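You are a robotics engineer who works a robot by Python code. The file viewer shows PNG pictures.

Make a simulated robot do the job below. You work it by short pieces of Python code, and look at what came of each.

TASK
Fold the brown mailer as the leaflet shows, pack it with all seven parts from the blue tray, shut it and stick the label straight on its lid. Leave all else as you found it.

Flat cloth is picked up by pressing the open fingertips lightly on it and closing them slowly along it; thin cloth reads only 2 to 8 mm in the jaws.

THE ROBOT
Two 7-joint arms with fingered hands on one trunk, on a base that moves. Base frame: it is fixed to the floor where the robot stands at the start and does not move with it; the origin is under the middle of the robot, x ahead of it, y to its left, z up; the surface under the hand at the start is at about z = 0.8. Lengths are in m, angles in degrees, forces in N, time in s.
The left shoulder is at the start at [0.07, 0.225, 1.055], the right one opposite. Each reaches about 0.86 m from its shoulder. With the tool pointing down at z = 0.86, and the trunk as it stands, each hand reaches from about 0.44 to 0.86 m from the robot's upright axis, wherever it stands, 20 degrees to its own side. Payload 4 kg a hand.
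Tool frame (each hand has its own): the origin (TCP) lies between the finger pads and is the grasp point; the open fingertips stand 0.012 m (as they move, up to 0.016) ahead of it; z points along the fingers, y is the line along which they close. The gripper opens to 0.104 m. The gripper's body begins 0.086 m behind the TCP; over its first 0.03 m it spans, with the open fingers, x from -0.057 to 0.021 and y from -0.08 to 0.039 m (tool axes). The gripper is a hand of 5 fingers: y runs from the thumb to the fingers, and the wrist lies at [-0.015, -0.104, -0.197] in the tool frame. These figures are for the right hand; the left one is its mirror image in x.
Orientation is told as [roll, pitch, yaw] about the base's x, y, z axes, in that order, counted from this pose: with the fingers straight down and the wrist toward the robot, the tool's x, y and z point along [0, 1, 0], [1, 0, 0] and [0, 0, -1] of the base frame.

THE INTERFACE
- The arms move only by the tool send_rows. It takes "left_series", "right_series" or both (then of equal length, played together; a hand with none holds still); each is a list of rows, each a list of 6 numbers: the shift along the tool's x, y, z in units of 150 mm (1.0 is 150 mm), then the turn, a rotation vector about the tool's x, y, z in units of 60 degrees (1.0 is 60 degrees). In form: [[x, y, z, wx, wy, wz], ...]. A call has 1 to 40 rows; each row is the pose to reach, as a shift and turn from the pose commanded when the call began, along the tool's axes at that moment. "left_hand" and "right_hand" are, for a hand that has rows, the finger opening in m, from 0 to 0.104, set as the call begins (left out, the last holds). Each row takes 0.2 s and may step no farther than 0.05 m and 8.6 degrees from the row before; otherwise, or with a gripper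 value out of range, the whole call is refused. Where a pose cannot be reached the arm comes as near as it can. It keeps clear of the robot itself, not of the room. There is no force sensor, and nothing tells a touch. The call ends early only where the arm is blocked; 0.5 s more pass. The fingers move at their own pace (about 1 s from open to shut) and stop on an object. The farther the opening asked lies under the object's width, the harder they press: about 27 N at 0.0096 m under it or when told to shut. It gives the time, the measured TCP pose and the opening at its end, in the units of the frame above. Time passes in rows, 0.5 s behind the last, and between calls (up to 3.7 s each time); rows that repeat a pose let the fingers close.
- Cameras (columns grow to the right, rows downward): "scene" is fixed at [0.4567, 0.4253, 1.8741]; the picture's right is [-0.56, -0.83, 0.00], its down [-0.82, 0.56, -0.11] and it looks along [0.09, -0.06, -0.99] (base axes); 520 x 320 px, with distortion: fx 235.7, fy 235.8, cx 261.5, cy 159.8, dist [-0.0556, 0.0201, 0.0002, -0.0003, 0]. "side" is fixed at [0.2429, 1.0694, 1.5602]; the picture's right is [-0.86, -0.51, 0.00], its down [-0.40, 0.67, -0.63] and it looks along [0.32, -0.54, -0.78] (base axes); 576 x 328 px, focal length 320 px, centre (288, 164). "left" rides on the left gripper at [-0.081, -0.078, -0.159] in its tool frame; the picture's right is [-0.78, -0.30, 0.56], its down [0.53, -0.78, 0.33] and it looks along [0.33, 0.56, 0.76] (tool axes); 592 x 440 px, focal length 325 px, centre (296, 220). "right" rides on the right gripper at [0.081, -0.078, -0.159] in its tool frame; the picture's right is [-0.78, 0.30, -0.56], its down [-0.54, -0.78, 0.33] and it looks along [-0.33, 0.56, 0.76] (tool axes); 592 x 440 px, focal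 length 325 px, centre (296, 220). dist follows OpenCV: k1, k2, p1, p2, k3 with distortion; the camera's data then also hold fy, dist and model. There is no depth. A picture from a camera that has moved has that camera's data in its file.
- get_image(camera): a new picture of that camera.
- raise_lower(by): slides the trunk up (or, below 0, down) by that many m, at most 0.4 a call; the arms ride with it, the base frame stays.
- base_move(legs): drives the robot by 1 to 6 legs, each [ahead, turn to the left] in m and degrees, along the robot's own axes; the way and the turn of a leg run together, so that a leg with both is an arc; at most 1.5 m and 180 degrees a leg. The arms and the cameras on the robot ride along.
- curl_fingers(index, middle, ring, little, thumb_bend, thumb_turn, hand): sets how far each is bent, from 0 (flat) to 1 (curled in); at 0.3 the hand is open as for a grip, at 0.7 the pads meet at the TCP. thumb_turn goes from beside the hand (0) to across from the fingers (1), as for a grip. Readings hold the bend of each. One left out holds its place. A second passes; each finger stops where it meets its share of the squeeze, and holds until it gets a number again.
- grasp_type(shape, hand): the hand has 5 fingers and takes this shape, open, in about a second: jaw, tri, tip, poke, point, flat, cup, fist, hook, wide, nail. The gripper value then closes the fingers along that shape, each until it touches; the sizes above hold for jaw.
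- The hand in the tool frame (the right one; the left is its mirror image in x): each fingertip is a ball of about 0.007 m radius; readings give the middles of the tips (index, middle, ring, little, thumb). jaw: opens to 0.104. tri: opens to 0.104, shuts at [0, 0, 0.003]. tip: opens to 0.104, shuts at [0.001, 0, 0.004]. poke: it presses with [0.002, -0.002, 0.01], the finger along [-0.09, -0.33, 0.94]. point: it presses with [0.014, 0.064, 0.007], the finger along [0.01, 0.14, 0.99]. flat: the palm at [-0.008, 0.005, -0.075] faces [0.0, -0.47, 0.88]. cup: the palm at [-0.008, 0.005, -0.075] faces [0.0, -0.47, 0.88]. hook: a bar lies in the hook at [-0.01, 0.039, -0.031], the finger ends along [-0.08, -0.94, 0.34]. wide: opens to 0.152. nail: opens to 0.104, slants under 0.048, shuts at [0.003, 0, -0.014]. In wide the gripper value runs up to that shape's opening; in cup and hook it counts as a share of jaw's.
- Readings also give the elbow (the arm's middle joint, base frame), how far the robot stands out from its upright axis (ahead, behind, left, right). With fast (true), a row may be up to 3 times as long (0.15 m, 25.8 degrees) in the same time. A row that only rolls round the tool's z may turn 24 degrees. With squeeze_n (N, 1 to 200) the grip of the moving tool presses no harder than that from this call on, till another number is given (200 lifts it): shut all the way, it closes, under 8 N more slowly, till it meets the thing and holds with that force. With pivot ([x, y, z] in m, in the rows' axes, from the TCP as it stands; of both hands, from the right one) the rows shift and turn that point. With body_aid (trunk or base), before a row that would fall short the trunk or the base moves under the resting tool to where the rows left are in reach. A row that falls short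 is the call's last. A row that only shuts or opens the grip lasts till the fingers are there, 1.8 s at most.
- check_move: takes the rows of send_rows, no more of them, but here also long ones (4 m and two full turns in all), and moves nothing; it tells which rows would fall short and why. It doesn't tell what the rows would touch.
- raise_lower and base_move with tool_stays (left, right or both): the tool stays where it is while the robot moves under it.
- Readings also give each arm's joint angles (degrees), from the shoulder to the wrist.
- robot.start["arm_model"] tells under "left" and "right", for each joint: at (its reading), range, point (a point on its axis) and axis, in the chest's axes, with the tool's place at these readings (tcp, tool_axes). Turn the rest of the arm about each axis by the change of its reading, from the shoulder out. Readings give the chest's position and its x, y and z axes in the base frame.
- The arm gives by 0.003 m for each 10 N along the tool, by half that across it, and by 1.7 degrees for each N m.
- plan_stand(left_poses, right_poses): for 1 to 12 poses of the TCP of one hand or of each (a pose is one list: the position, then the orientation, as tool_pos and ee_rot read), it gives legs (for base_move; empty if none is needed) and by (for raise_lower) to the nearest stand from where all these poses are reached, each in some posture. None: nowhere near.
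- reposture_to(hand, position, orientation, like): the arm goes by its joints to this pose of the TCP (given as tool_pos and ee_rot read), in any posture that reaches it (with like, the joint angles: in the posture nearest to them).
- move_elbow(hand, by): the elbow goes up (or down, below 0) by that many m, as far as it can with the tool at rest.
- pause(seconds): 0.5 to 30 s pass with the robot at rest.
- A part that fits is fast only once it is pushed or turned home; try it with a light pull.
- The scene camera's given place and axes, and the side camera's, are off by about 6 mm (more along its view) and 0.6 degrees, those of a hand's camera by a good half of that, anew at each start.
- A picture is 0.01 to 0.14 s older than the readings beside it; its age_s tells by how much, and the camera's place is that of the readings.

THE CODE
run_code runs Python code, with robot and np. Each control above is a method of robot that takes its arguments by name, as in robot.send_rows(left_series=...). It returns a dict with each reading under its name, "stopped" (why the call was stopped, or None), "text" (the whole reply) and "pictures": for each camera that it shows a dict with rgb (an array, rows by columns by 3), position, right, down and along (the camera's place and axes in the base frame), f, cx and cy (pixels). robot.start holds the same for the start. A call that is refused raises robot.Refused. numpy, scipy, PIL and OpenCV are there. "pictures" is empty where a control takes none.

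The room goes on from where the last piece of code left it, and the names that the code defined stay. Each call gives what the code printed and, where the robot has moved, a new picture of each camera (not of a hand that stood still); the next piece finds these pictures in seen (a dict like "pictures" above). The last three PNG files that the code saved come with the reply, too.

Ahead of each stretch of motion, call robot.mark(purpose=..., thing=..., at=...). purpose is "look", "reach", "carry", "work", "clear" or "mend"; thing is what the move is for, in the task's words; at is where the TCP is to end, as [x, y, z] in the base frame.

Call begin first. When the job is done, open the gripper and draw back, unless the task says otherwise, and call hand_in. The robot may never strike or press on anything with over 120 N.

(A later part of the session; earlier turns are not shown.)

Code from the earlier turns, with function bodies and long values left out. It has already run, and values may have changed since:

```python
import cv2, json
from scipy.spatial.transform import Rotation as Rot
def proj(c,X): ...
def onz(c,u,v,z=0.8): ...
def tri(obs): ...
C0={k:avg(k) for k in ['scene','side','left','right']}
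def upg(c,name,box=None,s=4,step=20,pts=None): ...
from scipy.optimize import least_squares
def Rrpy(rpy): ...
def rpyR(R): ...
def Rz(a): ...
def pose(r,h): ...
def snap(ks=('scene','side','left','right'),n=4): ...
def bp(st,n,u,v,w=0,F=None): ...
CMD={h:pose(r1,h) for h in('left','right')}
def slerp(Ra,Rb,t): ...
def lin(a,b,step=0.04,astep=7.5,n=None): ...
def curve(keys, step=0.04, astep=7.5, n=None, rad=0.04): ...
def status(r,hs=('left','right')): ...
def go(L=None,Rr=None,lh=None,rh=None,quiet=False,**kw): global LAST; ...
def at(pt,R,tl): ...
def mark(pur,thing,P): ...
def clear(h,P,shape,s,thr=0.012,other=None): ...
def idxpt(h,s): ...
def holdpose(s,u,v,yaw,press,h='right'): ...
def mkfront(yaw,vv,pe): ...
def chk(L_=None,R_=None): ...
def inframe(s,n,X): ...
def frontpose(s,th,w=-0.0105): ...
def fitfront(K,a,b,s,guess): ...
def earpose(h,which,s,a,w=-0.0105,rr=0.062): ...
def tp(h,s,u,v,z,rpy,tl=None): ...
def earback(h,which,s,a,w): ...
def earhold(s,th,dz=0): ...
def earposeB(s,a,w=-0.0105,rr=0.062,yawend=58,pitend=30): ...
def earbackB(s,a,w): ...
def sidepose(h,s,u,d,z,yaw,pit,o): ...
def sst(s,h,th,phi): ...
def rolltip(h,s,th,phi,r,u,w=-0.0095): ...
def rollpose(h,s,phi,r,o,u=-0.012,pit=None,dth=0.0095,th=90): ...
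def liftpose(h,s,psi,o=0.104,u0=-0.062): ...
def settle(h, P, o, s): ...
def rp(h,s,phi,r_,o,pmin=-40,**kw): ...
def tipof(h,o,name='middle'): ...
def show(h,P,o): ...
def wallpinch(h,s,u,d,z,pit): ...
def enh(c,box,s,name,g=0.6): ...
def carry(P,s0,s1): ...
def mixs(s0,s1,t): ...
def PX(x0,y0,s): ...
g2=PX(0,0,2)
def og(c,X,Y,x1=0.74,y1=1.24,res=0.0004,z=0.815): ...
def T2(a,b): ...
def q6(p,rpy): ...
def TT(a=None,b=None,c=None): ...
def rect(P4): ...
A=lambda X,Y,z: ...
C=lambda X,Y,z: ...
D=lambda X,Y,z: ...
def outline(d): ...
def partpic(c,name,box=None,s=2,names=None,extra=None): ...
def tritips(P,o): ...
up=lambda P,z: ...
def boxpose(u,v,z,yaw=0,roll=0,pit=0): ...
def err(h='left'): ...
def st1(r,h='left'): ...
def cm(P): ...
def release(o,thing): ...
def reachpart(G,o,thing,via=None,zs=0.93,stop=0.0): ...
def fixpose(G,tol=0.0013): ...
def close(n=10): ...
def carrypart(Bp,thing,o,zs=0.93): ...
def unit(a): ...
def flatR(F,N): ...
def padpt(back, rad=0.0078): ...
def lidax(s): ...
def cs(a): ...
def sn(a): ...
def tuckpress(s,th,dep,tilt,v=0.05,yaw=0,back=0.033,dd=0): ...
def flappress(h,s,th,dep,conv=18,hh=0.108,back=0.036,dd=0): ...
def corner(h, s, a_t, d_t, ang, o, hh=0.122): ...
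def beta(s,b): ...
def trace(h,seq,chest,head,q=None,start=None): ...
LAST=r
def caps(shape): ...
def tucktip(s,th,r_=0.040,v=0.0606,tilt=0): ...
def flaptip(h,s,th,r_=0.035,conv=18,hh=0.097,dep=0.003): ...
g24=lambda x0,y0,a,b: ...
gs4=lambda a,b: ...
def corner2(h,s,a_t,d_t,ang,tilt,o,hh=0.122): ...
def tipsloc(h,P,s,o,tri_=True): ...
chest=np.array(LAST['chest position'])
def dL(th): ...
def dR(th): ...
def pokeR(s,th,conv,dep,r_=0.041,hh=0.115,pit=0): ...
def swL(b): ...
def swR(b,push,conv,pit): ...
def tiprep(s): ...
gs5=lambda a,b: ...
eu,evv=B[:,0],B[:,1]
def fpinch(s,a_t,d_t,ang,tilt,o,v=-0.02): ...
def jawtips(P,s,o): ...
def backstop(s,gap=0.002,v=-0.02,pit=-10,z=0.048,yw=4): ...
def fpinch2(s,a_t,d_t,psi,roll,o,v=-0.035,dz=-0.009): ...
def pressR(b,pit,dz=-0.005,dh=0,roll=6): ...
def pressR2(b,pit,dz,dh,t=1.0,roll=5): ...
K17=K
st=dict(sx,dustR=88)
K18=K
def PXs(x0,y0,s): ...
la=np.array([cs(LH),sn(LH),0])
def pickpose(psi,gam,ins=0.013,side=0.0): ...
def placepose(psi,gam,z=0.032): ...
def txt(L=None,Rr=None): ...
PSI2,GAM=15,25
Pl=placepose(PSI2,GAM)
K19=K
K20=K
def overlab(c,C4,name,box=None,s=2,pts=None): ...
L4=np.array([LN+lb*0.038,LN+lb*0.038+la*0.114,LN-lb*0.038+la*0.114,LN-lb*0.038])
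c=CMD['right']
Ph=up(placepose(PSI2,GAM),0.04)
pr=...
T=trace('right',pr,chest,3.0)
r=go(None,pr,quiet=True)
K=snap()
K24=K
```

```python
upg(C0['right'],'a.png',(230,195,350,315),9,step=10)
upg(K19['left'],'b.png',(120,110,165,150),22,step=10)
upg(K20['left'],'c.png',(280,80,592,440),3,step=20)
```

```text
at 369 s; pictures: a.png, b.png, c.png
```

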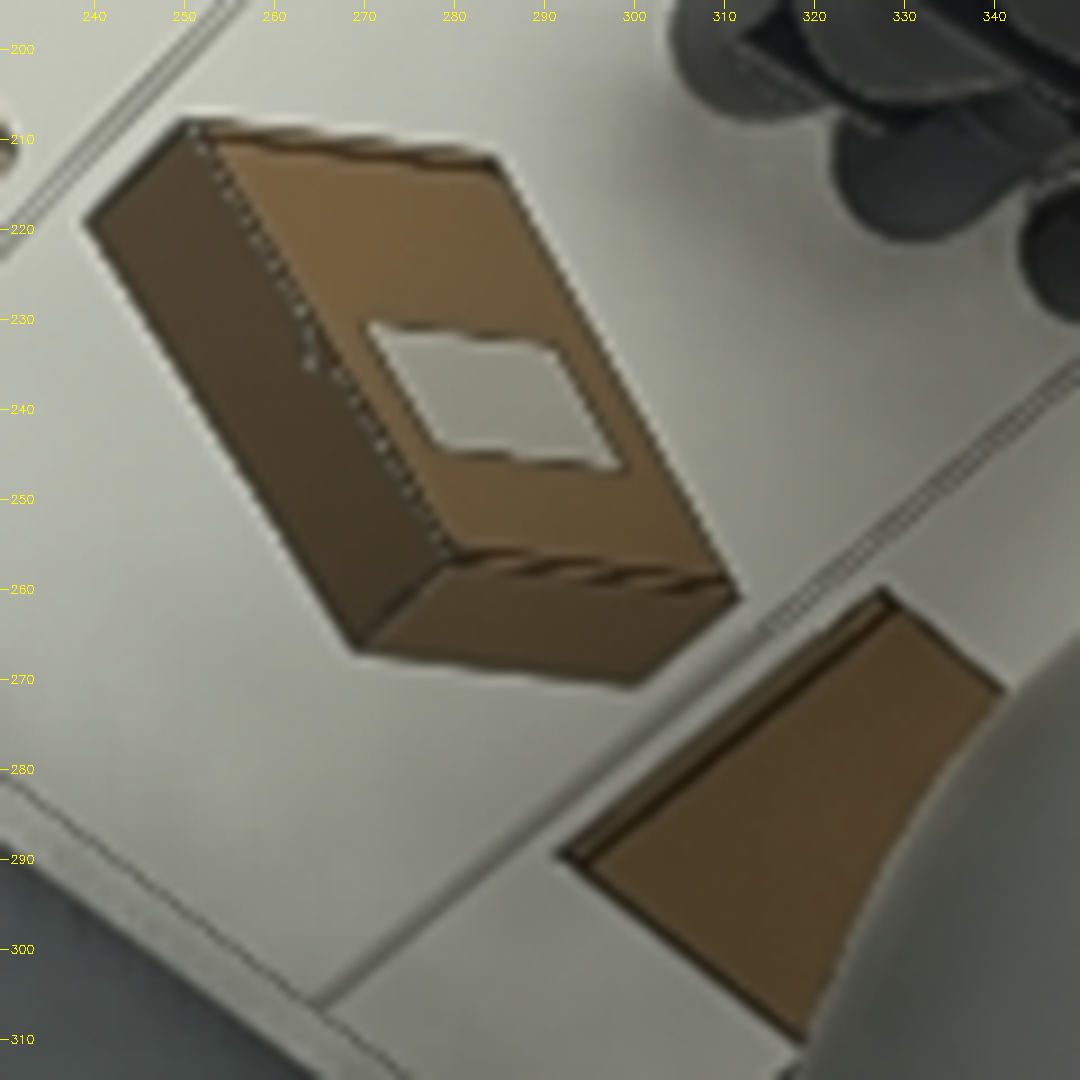

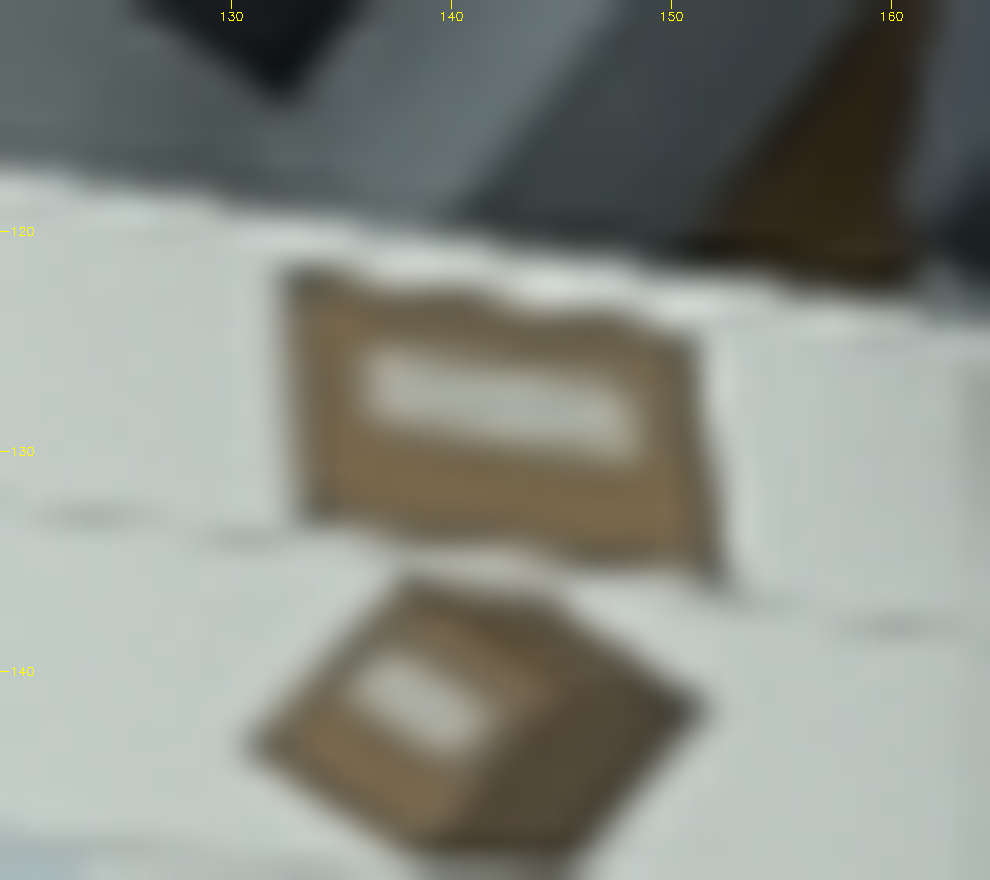

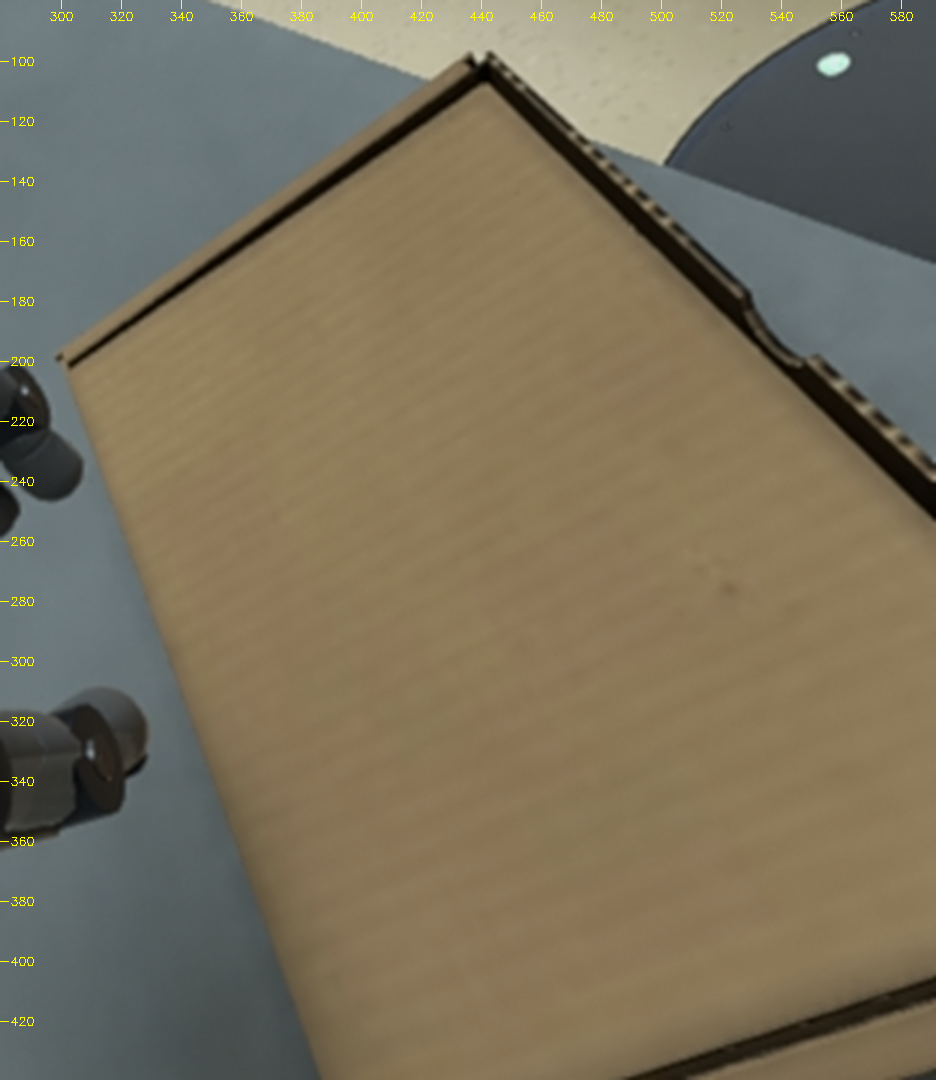

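```python
# leaflet: top face (outer) corners front-left, back-left, back-right, front-right
src=np.float32([[186,122],[496,158],[740,596],[447,566]]);dst=np.float32([[-0.0895,0.136],[0.0895,0.136],[0.0895,-0.136],[-0.0895,-0.136]])
Hh=cv2.getPerspectiveTransform(src,dst)
lab=cv2.perspectiveTransform(np.float32([[[363,320],[553,344],[625,471],[440,449]]]),Hh)[0];print(lab.round(4),lab.mean(0))
# lid from left camera
c=K20['left'];q=PXs(280,80,3)
zl=0.8845
def P_(a,b,z=zl): return onz(c,*q(a,b),z)
FRc=P_(485,80);BRc=P_(68,371);F2=P_(936,520);B2=P_(322,1080);L1=P_(625,1080);L2=P_(936,975)
def hd(a,b): d=b-a;return np.degrees(np.arctan2(d[1],d[0]))
print('right edge',hd(FRc,BRc),'front',hd(FRc,F2)-90,'back',hd(BRc,B2)-90,'left',hd(L2,L1))
for n,p in(('FR',FRc),('BR',BRc),('F2',F2),('B2',B2),('L1',L1),('L2',L2)): print(n,inframe(st,'base',p))
# label in hand
ql=PXs(250,50,3);qr=PXs(100,150,3);qs=PXs(220,140,6)
ob={'FL':[('left',ql(399,713)),('right',qr(313,497)),('side',qs(339,402))],'FR':[('left',ql(292,495)),('right',qr(560,625)),('side',qs(478,291))],'NL':[('left',ql(716,382)),('right',qr(437,267)),('side',qs(502,481))]}
for k,v in ob.items():
    p,e=tri([(K24[cn],*uv) for cn,uv in v]);print(k,inframe(st,'base',p),e)
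LOC={'NL':[0,0.038,0],'FL':[0.114,0.038,0],'FR':[0.114,-0.038,0],'NR':[0,-0.038,0]}
def fitlab(KK,ob,x0):
    def f(x):
        R=Rot.from_euler('ZYX',x[3:6],degrees=True).as_matrix();r=[]
        for k,v in ob.items():
            for cn,uv in v: r+=list((proj(KK[cn],x[:3]+R@(np.array(LOC[k])*[x[6],x[7],1]))-uv)/(0.6 if cn in('side','scene') else 1.0))
        return np.r_[r,(x[6]-1)/0.01,(x[7]-1)/0.01]
    o=least_squares(f,x0,x_scale=[.001]*3+[1]*3+[.01]*2);print('near-edge centre',inframe(st,'base',o.x[:3]),'yaw/pitch/roll',o.x[3:6].round(1),'scale',o.x[6:].round(3),'res',o.fun.round(1));return o.x
xl=fitlab(K24,ob,np.r_[0.375,0.74,0.96,-17,30,0,1,1])
```

```text
[[-0.0515  0.0223]
 [ 0.0599  0.0203]
 [ 0.0603 -0.0589]
 [-0.0502 -0.0574]] [ 0.00461643 -0.01843531]
right edge -18.150025266257156 front -17.030995970442717 back -17.385110273701088 left -16.669367022781085
FR [-0.0835 -0.1178  0.0795]
BR [ 0.0851 -0.121   0.0795]
F2 [-0.0837  0.0563  0.0795]
B2 [0.0864 0.1082 0.0795]
L1 [0.0255 0.1248 0.0795]
L2 [-0.0318  0.1243  0.0795]
FL [0.0409 0.0161 0.0922] [0.0007, 0.0003, 0.0005]
FR [ 0.041  -0.0605  0.0953] [0.0004, 0.0002, 0.0005]
NL [-0.0543  0.0187  0.1569] [0.0006, 0.0003, 0.0007]
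near-edge centre [-0.0546 -0.0195  0.1581] yaw/pitch/roll [-18.5  33.9  -2.8] scale [1.008 1.004] res [-0.1 -1.  -0.4 -0.2 -0.3  0.2  0.2 -0.3 -0.2 -0.2 -0.5  0.2 -0.5  0.3
 -0.1 -0.   0.5  0.7  0.8  0.4]
at 369 s; pictures: none, as the robot has not moved
```

```python
p,e=tri([(K20['left'],*q(728,589)),(K17['right'],*g2(473,352)),(K18['right'],*g2(453,378)),(K24['side'],*qs(417,621))]);print(p.round(4),inframe(st,'base',p),e)
p,e=tri([(K20['left'],*q(68,371)),(K18['left'],*g2(540,279)),(K24['side'],*qs(508,179)),(K24['right'],*qr(676,735))]);print('BR',p.round(4),inframe(st,'base',p),e)
for zl in(0.879,0.881):
    pts=[onz(c,*q(a,b),zl) for a,b in((485,80),(68,371),(936,520),(322,1080),(625,1080),(936,975))]
    print(zl,[inframe(st,'base',x)[:2].tolist() for x in pts],hd(pts[0],pts[1]).round(1),(hd(pts[0],pts[2])-90).round(1),(hd(pts[1],pts[3])-90).round(1))
```

```text
[0.4034 0.803  0.8822] [-0.0446  0.0502  0.0772] [0.0008, 0.0005, 0.0007, 0.0008]
BR [0.4764 0.5994 0.8817] [ 0.0851 -0.123   0.0767] [0.0012, 0.0015, 0.0012, 0.0008]
0.879 [[-0.0849, -0.123], [0.0874, -0.1262], [-0.085, 0.0549], [0.0887, 0.1078], [0.0265, 0.1248], [-0.032, 0.1244]] -18.2 -17.0 -17.4
0.881 [[-0.0844, -0.1211], [0.0866, -0.1243], [-0.0845, 0.0554], [0.0878, 0.108], [0.0261, 0.1248], [-0.032, 0.1244]] -18.2 -17.0 -17.4
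at 369 s; pictures: none, as the robot has not moved
```

```python
LL=0.115;YL=-17.2;ZL=0.077
def labR(yaw,pit,roll=0): return Rot.from_euler('ZYX',[yaw,pit,roll],degrees=True).as_matrix()
def toolfor(xl,Pnow,far,Rl):
    Rn=labR(*xl[3:6]);farn=xl[:3]+Rn@[LL,0,0]
    D=Rl@Rn.T;return (far+D@(Pnow[0]-farn),D@Pnow[1])
Pn=pose(LAST,'right')
far=bp(st,'base',0.060,-0.017,ZL)
T0=toolfor(xl,Pn,far,labR(YL,25))
print(T0[0],rpyR(T0[1]),clear('right',T0,0.0,st,0.015),'|',clear('right',T0,0.03,st,0.015))
Tc=(T0[0]+[0,0,0.004]-err('right')*[0.5,0.5,0],T0[1])
pr=lin(CMD['right'],Tc,n=3)
print(trace('right',pr,chest,3.0)[-1])
if chk(None,pr):
    mark('carry','label',T0)
    r=go(None,pr,quiet=True);status(r,('right',));print(r['right_elbow'])
    K=snap();K25=K
    TG=np.array([bp(st,'base',0.060-a,-0.017+b,ZL) for a,b in((LL,0.038),(0,0.038),(0,-0.038),(LL,-0.038))])
    overlab(K['left'],TG,'a.png',(300,100,540,330),4.5)
    overlab(K['right'],TG,'b.png',(150,200,400,400),4.5)
    overlab(K['side'],TG,'c.png',(250,165,350,255),10)
```

```text
[0.39476945 0.73591712 0.92665685] [-4.51539409e-02 -7.44715509e+01 -2.13473455e+00] thumb-front+ 13, thumb-lid- 9, thumb-tuck+ 11 | thumb-front+ 9, thumb-lid- 6, thumb-tuck- 7
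(array([ 31.,   0., -89.,  98., -81., -95.,  80.]), np.float64(0.0), array([0.2 , 0.42, 0.86]))
3 every row is in reach
r tcp [0.3951 0.737  0.9318] [0.5, -74.3, -2.7] err mm [-0.5 -0.5  1.1] deg [ 0.2  0.2 -0. ] gap 0.0 q [30.8, 0.1, -88.1, 98.5, -81.1, -94.3, 79.6] 
   tips [[0.0069, 0.0028, 0.0045], [-0.0098, 0.0041, 0.0033], [-0.0272, -0.0004, 0.0003], [-0.0423, 0.0026, -0.0125], [0.0003, -0.0065, 0.002]]
t 369.8 stopped None chest [-0.0521, 0.6147, 1.1394]
[0.1963, 0.4237, 0.8569]
at 370 s; pictures: scene, right, side, a.png, b.png, c.png
```

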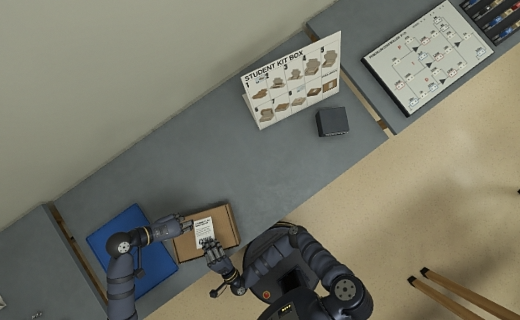

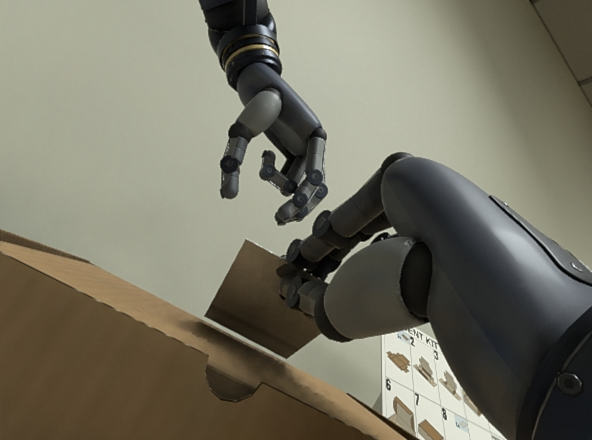

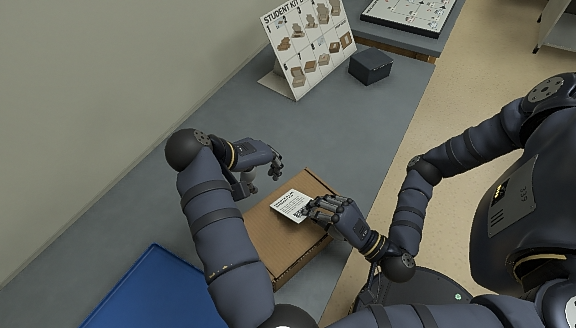

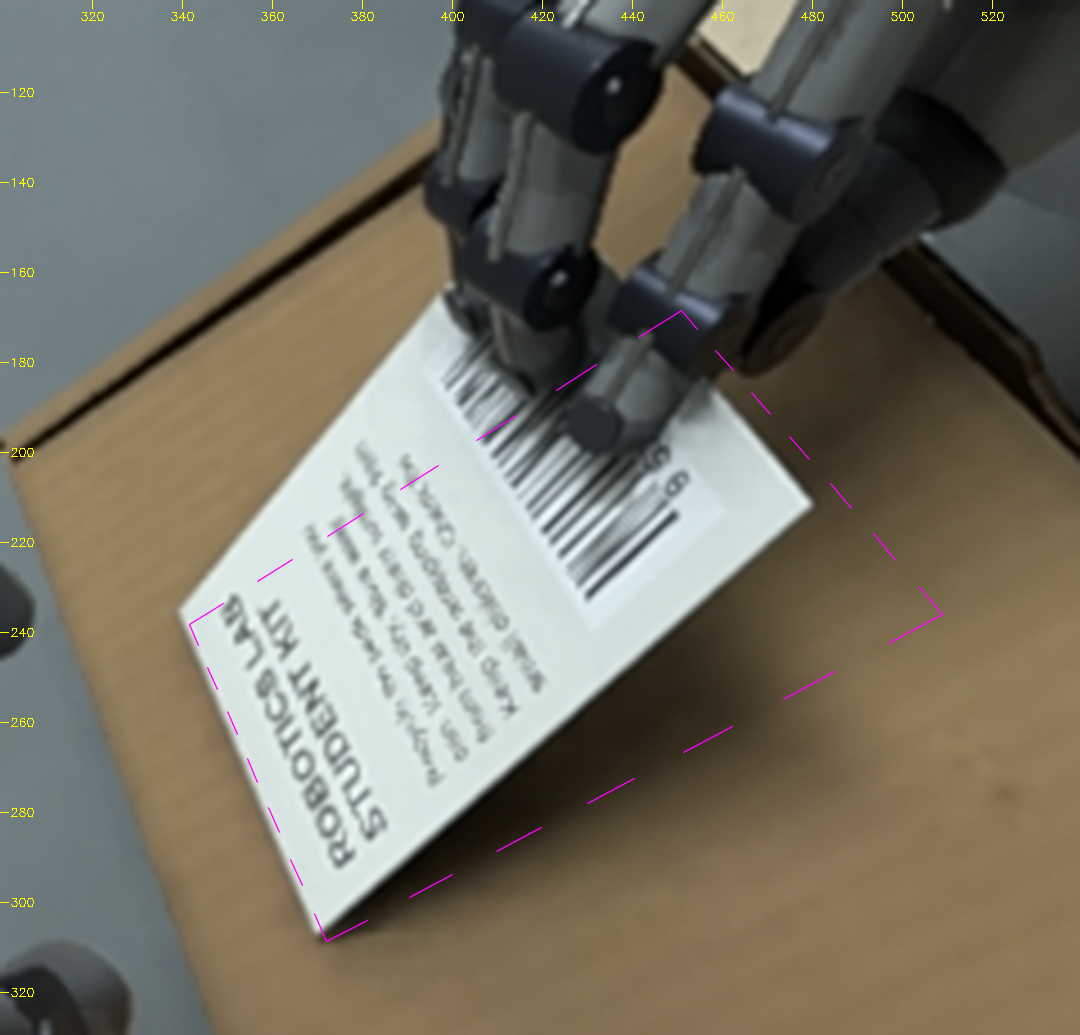

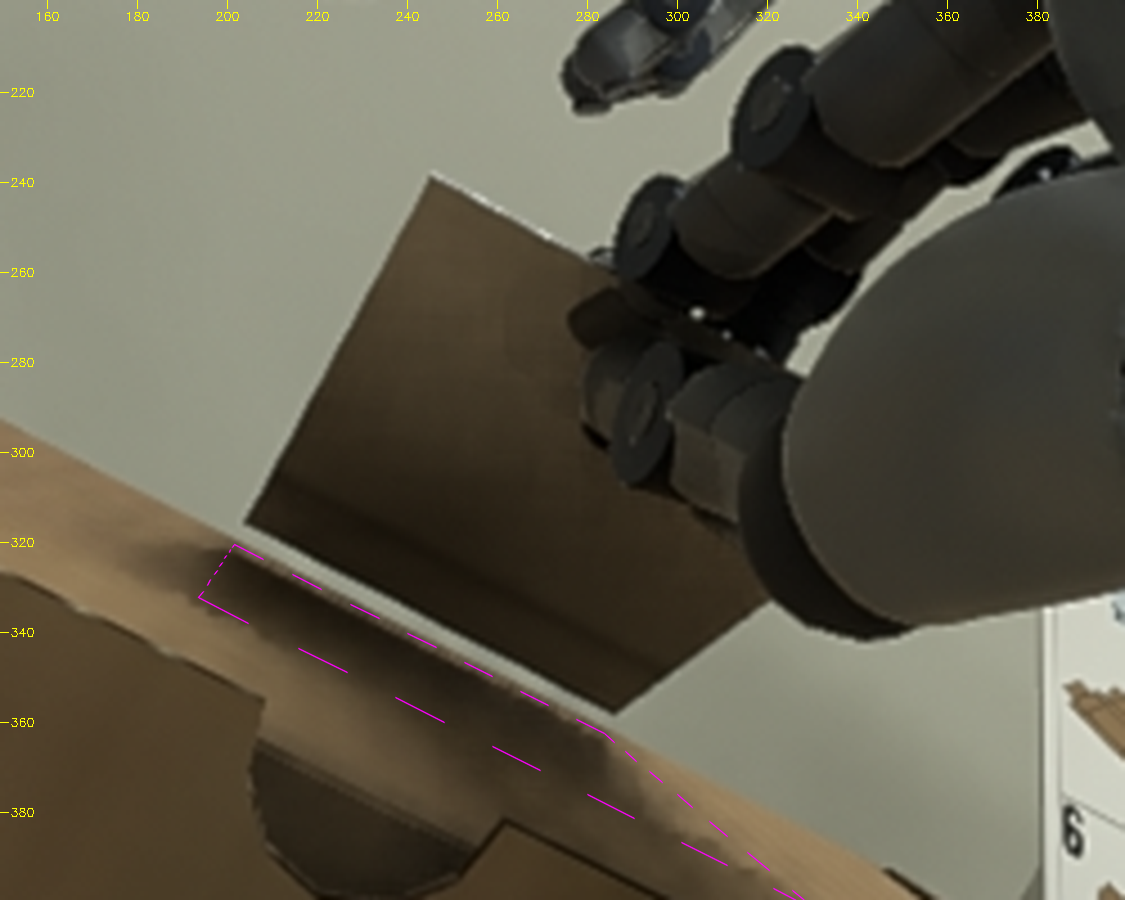

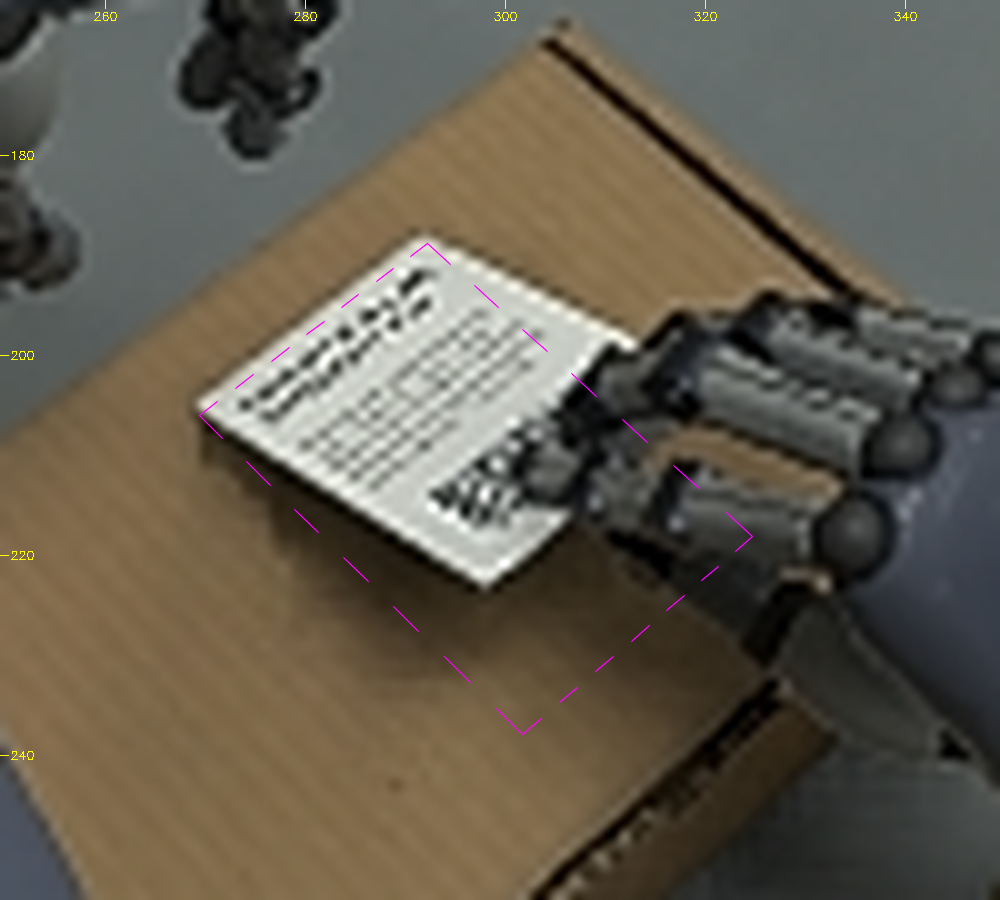

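```python
tl=np.array(LAST['left_fingertips']);midp=(tl[0]+tl[4])/2;dv=tl[0]-tl[4]
def pinL(u,v,zc,yw=None):
    R0_=Rrpy([0,-0.8,YL-90]);d=R0_@dv;a=np.degrees(np.arctan2(d[1],d[0]))
    R=Rz((YL-90)-a)@R0_
    return at(bp(st,'base',u,v,ZL+zc),R,midp)
PN=pinL(0.051,-0.017,0.010)
print(rpyR(PN[1]),[inframe(st,'base',PN[0]+PN[1]@t).tolist() for t in tl[[0,1,4]]])
cr=CMD['right'];Td=(cr[0]+[0,0,-0.0048],cr[1])
PNc=(PN[0]+[0,0,0.0015],PN[1])
pl=curve([CMD['left'],(PNc[0]+eu*0.004+[0,0,0.04],PN[1]),up(PNc,0.008)],step=0.04,rad=0.03)+[PNc]
pr=[Td]*len(pl)
print([clear('left',P,('tri',0.038),st,0.002,other=('right',Td,0.0)) for P in pl])
if chk(pl,pr):
    mark('work','label',PN)
    r=go(pl,pr);print([inframe(st,'base',pose(r,'left')[0]+pose(r,'left')[1]@np.array(t)).tolist() for t in np.array(r['left_fingertips'])[[0,1,4]]])
    K=snap();K26=K
    overlab(K['left'],TG,'a.png',(220,100,592,440),3)
    overlab(K['right'],TG,'b.png',(150,200,400,400),4.5)
    overlab(K['side'],TG,'c.png',(250,165,350,255),10)
```

```text
[  0.         -0.8       -99.2964371] [[0.0509, -0.0439, 0.087], [0.0681, -0.0417, 0.0868], [0.0511, 0.0099, 0.087]]
['', '', '', 'index-lid- -1, middle-lid- -1, thumb-lid- -1']
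4 every row is in reach
l tcp [0.4797 0.7104 0.9   ] [0.3, -0.8, -99.3] err mm [0.5 0.7 3. ] deg [-0.  -0.3  0. ] gap 0.0367 q [84.4, 33.2, -89.4, 82.0, -61.9, 65.8, 118.6] 
   tips [[-0.008, 0.0252, 0.0036], [0.0093, 0.0263, 0.004], [0.025, -0.0077, -0.0563], [0.0368, -0.009, -0.0624], [0.0009, -0.0276, 0.0031]]
r tcp [0.3945 0.7372 0.9262] [0.4, -74.2, -2.6] err mm [-1.1 -0.3  0.3] deg [ 0.1  0.3 -0. ] gap 0.0 q [30.5, 0.1, -88.2, 97.9, -81.3, -94.3, 80.2] 
   tips [[0.0069, 0.0028, 0.0045], [-0.0107, 0.0026, 0.0027], [-0.0272, -0.0004, 0.0003], [-0.0423, 0.0026, -0.0125], [0.0003, -0.0065, 0.002]]
t 371.1 stopped None chest [-0.0526, 0.6147, 1.1395]
[[0.0511, -0.0421, 0.0917], [0.0684, -0.0408, 0.0914], [0.0528, 0.0115, 0.0915]]
at 371 s; pictures: scene, right, left, side, a.png, b.png, c.png
```

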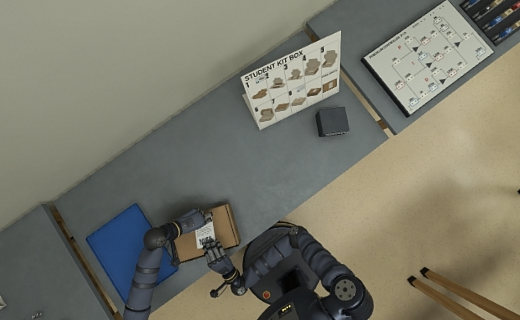

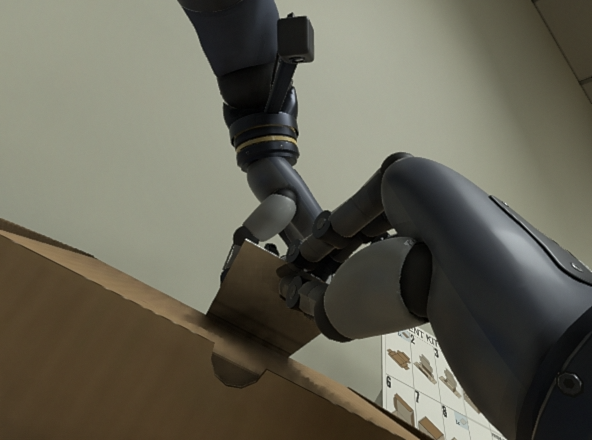

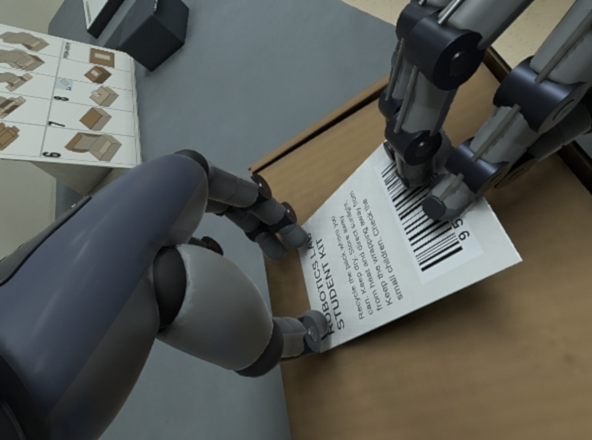

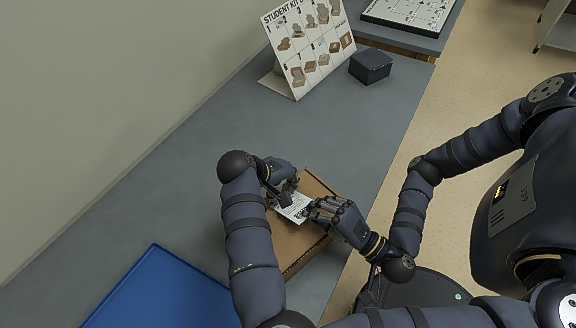

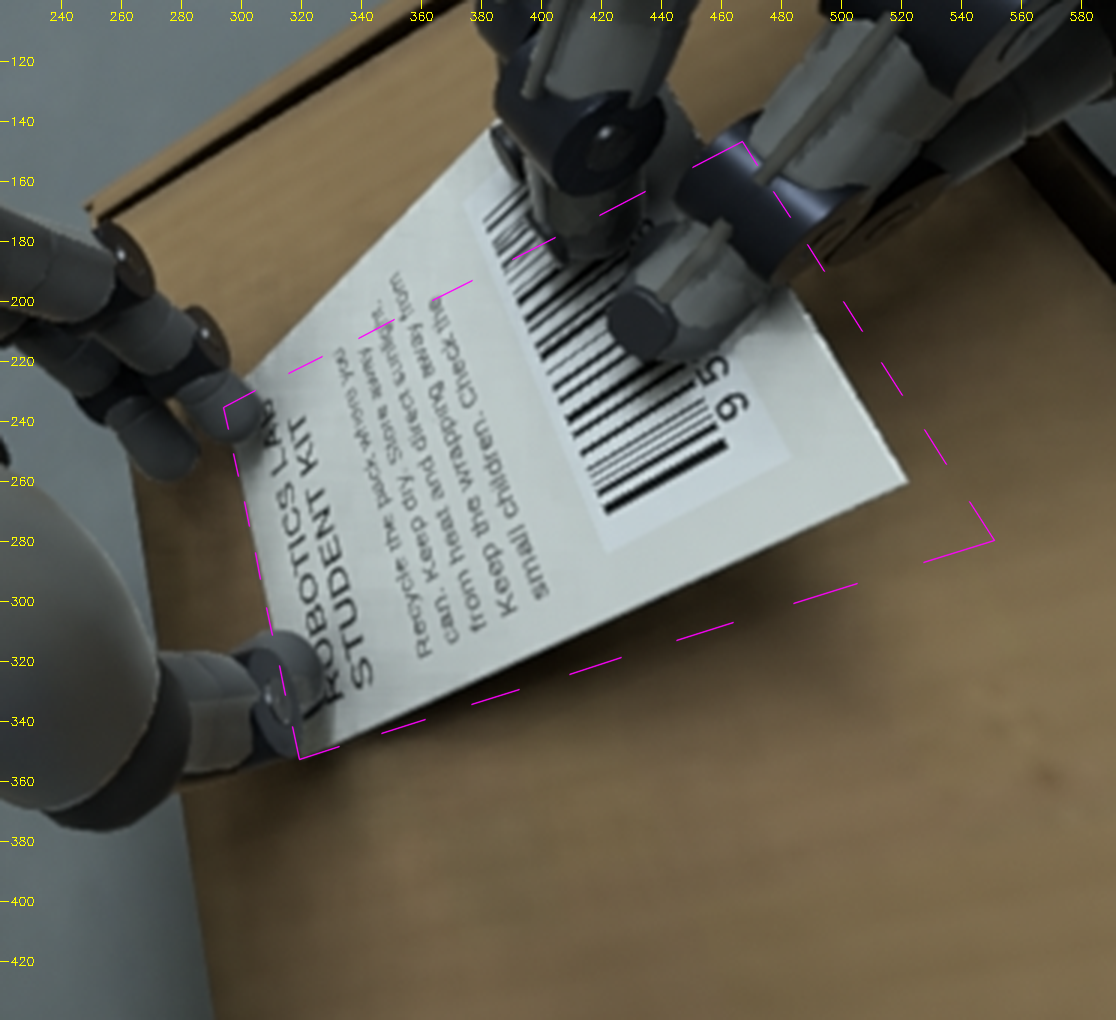

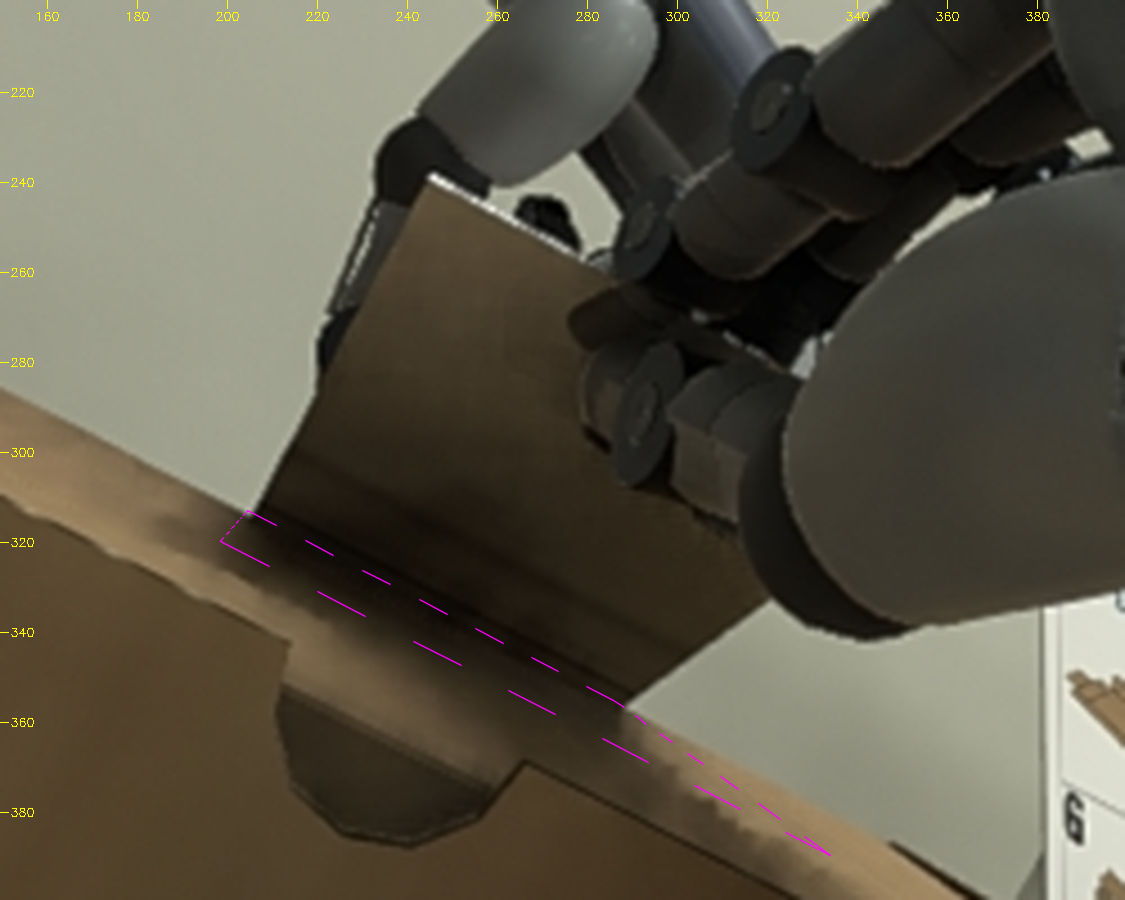

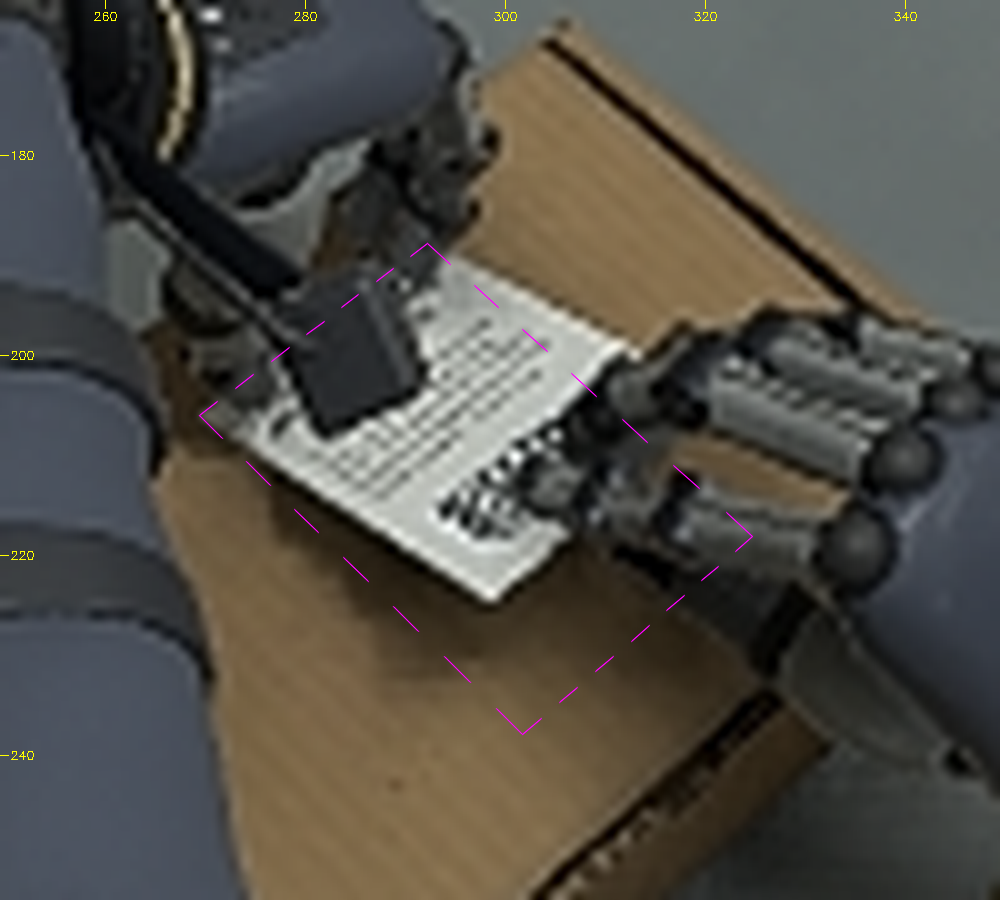

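```python
K=snap()
import inspect
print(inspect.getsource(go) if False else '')
print(CMD['left'][0], rpyR(CMD['left'][1]), CMD['right'][0], rpyR(CMD['right'][1]))
print(st)
print(TG)
print(eu,evv)
print(pinL(0.052,-0.017,0.0145))
overlab(K['left'],TG,'a.png',(220,100,592,440),2)
overlab(K['side'],TG,'b.png',(250,165,350,255),8)
from PIL import Image
Image.fromarray(K['right']['rgb']).resize((1184,880)).save('c.png')
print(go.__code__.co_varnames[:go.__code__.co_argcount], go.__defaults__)
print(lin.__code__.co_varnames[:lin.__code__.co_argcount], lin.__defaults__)
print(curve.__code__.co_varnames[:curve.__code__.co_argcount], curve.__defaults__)
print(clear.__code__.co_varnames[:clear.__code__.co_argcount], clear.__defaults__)
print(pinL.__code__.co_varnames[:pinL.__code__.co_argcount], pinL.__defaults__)
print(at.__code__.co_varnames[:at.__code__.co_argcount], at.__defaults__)
print(LAST.keys() if hasattr(LAST,'keys') else type(LAST))
```

```text
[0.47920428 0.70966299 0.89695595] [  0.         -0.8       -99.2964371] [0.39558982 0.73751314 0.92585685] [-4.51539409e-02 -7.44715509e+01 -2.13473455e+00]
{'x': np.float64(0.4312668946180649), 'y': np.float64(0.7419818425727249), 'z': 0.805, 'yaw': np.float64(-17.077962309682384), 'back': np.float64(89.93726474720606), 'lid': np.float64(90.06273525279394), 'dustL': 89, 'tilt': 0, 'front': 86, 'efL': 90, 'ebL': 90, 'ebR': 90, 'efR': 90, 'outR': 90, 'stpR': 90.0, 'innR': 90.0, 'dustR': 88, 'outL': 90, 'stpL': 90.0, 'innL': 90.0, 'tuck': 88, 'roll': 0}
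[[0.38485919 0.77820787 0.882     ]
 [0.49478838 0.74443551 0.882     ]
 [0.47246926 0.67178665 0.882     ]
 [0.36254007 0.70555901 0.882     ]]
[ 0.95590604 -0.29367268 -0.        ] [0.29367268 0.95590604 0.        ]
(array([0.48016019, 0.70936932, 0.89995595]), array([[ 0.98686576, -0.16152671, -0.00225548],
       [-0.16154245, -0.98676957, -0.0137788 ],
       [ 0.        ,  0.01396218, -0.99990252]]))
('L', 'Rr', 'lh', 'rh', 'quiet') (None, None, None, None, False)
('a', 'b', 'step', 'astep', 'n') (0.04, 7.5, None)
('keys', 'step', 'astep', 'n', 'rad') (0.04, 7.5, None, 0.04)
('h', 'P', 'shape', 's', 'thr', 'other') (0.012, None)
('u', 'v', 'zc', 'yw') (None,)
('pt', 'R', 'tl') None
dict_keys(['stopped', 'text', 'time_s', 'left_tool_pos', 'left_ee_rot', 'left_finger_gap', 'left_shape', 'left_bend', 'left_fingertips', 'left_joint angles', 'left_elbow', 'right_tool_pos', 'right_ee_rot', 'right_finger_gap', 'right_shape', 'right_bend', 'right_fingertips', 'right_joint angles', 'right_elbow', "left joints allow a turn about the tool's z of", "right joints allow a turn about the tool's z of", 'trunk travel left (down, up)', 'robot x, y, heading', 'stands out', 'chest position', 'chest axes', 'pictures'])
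at 371 s; pictures: a.png, b.png, c.png
```

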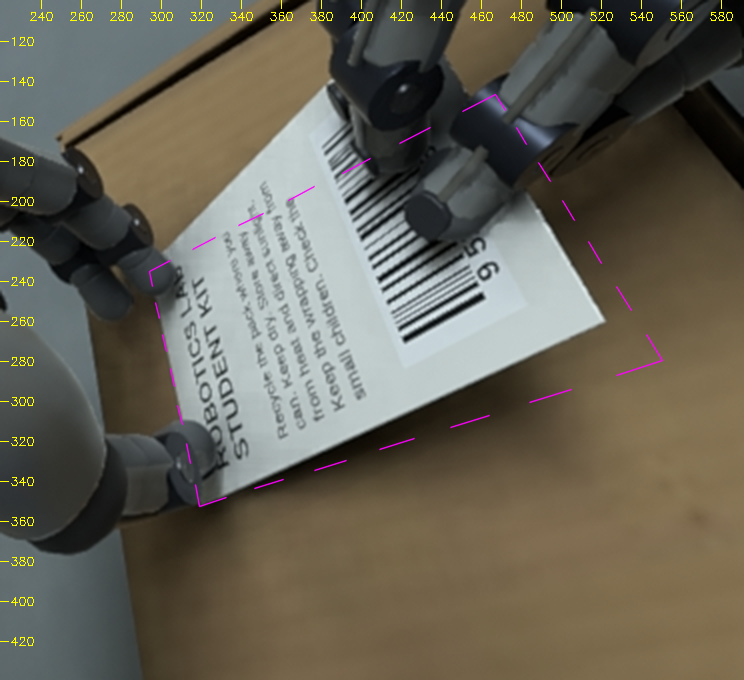

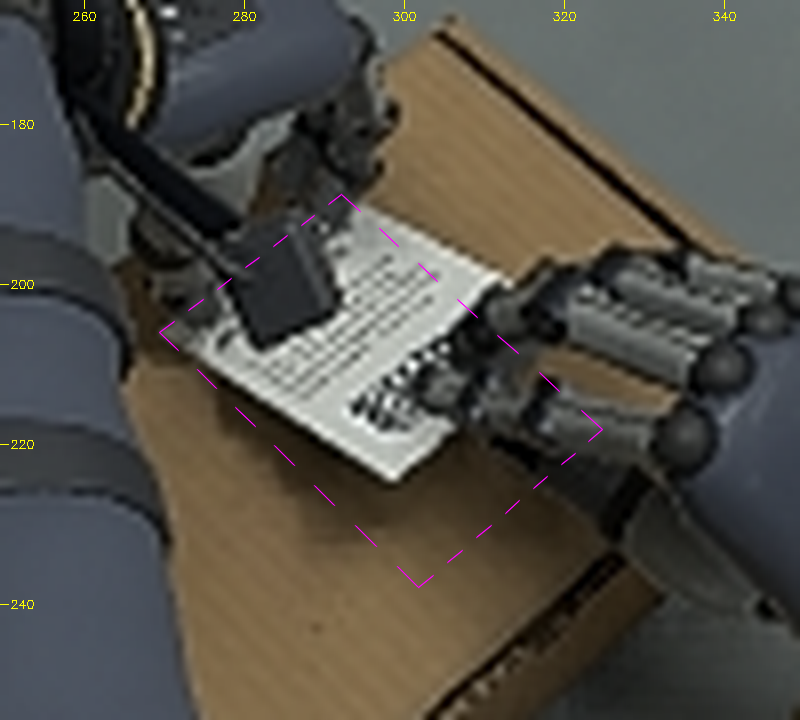

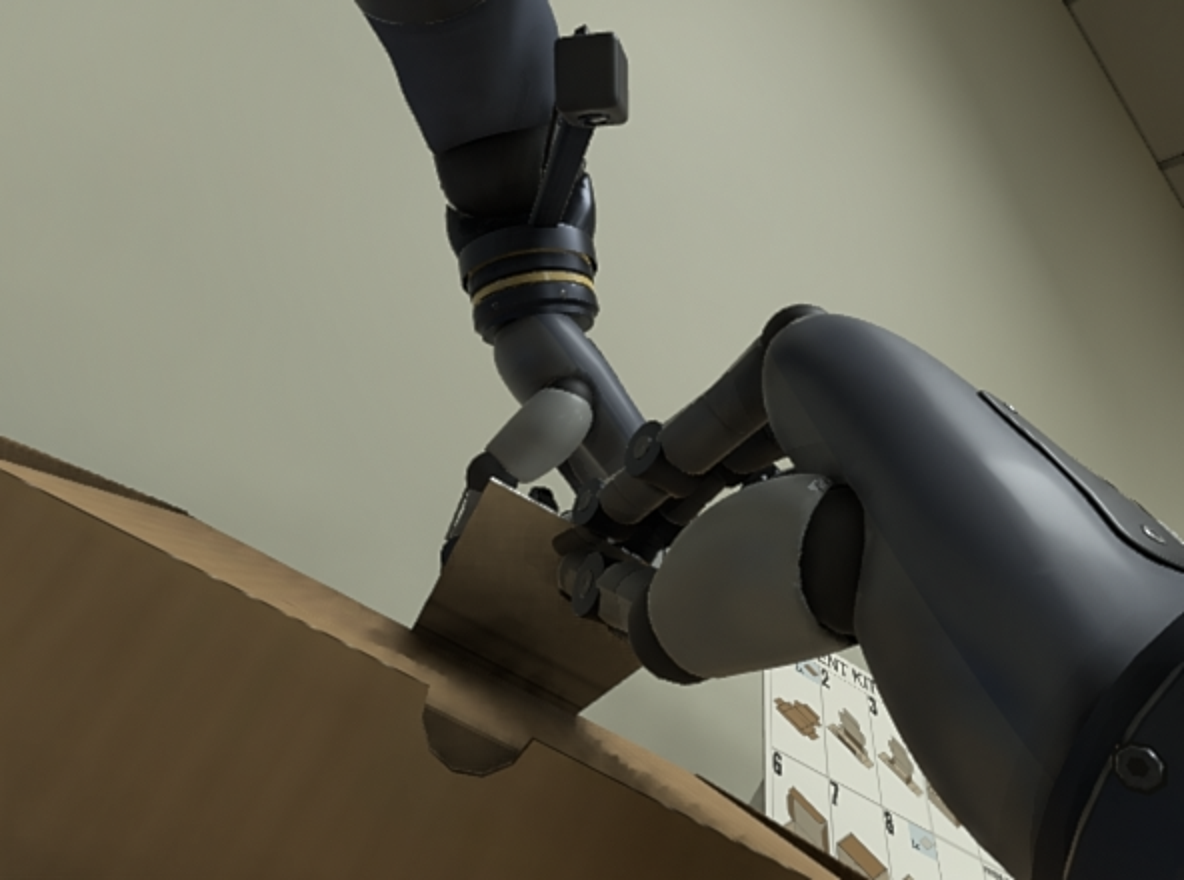

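```python
PR0=CMD['right']; PL0=CMD['left']
for d in (0.03,0.045,0.06):
    PR1=(PR0[0]-eu*d+np.array([0,0,0.0]),PR0[1])
    print(d, txt(None,lin(PR0,PR1,n=4)))
print(LAST['right_joint angles'],LAST['left_joint angles'])
print(LAST['left_fingertips'],LAST['right_fingertips'])
PL1=(PL0[0]+np.array([0,0,-0.0045]),PL0[1])
mark('work','label',PL1)
r=go(lin(PL0,PL1,n=2),None)
print(err('left'),err('right'))
K=snap()
overlab(K['left'],TG,'a.png',(220,100,592,440),2)
overlab(K['side'],TG,'b.png',(250,165,350,255),8)
Image.fromarray(K['right']['rgb']).resize((1184,880)).save('c.png')
```

```text
0.03 every row is in reach
0.045 every row is in reach
0.06 every row is in reach
[30.5, 0.1, -88.2, 97.9, -81.3, -94.3, 80.2] [84.4, 33.2, -89.4, 82.0, -61.9, 65.8, 118.6]
[[-0.008, 0.0252, 0.0036], [0.0093, 0.0263, 0.004], [0.025, -0.0077, -0.0563], [0.0368, -0.009, -0.0624], [0.0009, -0.0276, 0.0031]] [[0.0069, 0.0028, 0.0045], [-0.0107, 0.0026, 0.0027], [-0.0272, -0.0004, 0.0003], [-0.0423, 0.0026, -0.0125], [0.0003, -0.0065, 0.002]]
l tcp [0.4808 0.7087 0.8977] [0.5, -1.0, -99.2] err mm [ 1.6 -1.   5.2] deg [-0.3 -0.5  0.1] gap 0.0391 q [84.2, 33.1, -89.3, 81.7, -61.8, 65.5, 118.3] 
   tips [[-0.0092, 0.0266, 0.0041], [0.0093, 0.0263, 0.004], [0.025, -0.0077, -0.0563], [0.0368, -0.009, -0.0624], [0.0009, -0.0276, 0.0031]]
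r tcp [0.3942 0.7372 0.9262] [0.4, -74.2, -2.6] err mm [-1.4 -0.3  0.3] deg [ 0.1  0.3 -0. ] gap 0.0 q [30.4, 0.1, -88.2, 97.9, -81.3, -94.3, 80.2] 
   tips [[0.0069, 0.0028, 0.0045], [-0.0107, 0.0026, 0.0027], [-0.0272, -0.0004, 0.0003], [-0.0423, 0.0026, -0.0125], [0.0001, -0.0071, 0.002]]
t 371.8 stopped None chest [-0.0541, 0.6144, 1.1406]
[ 0.00159572 -0.00096299  0.00524405] [-0.00138982 -0.00031314  0.00034315]
at 372 s; pictures: scene, side, a.png, b.png, c.png
```

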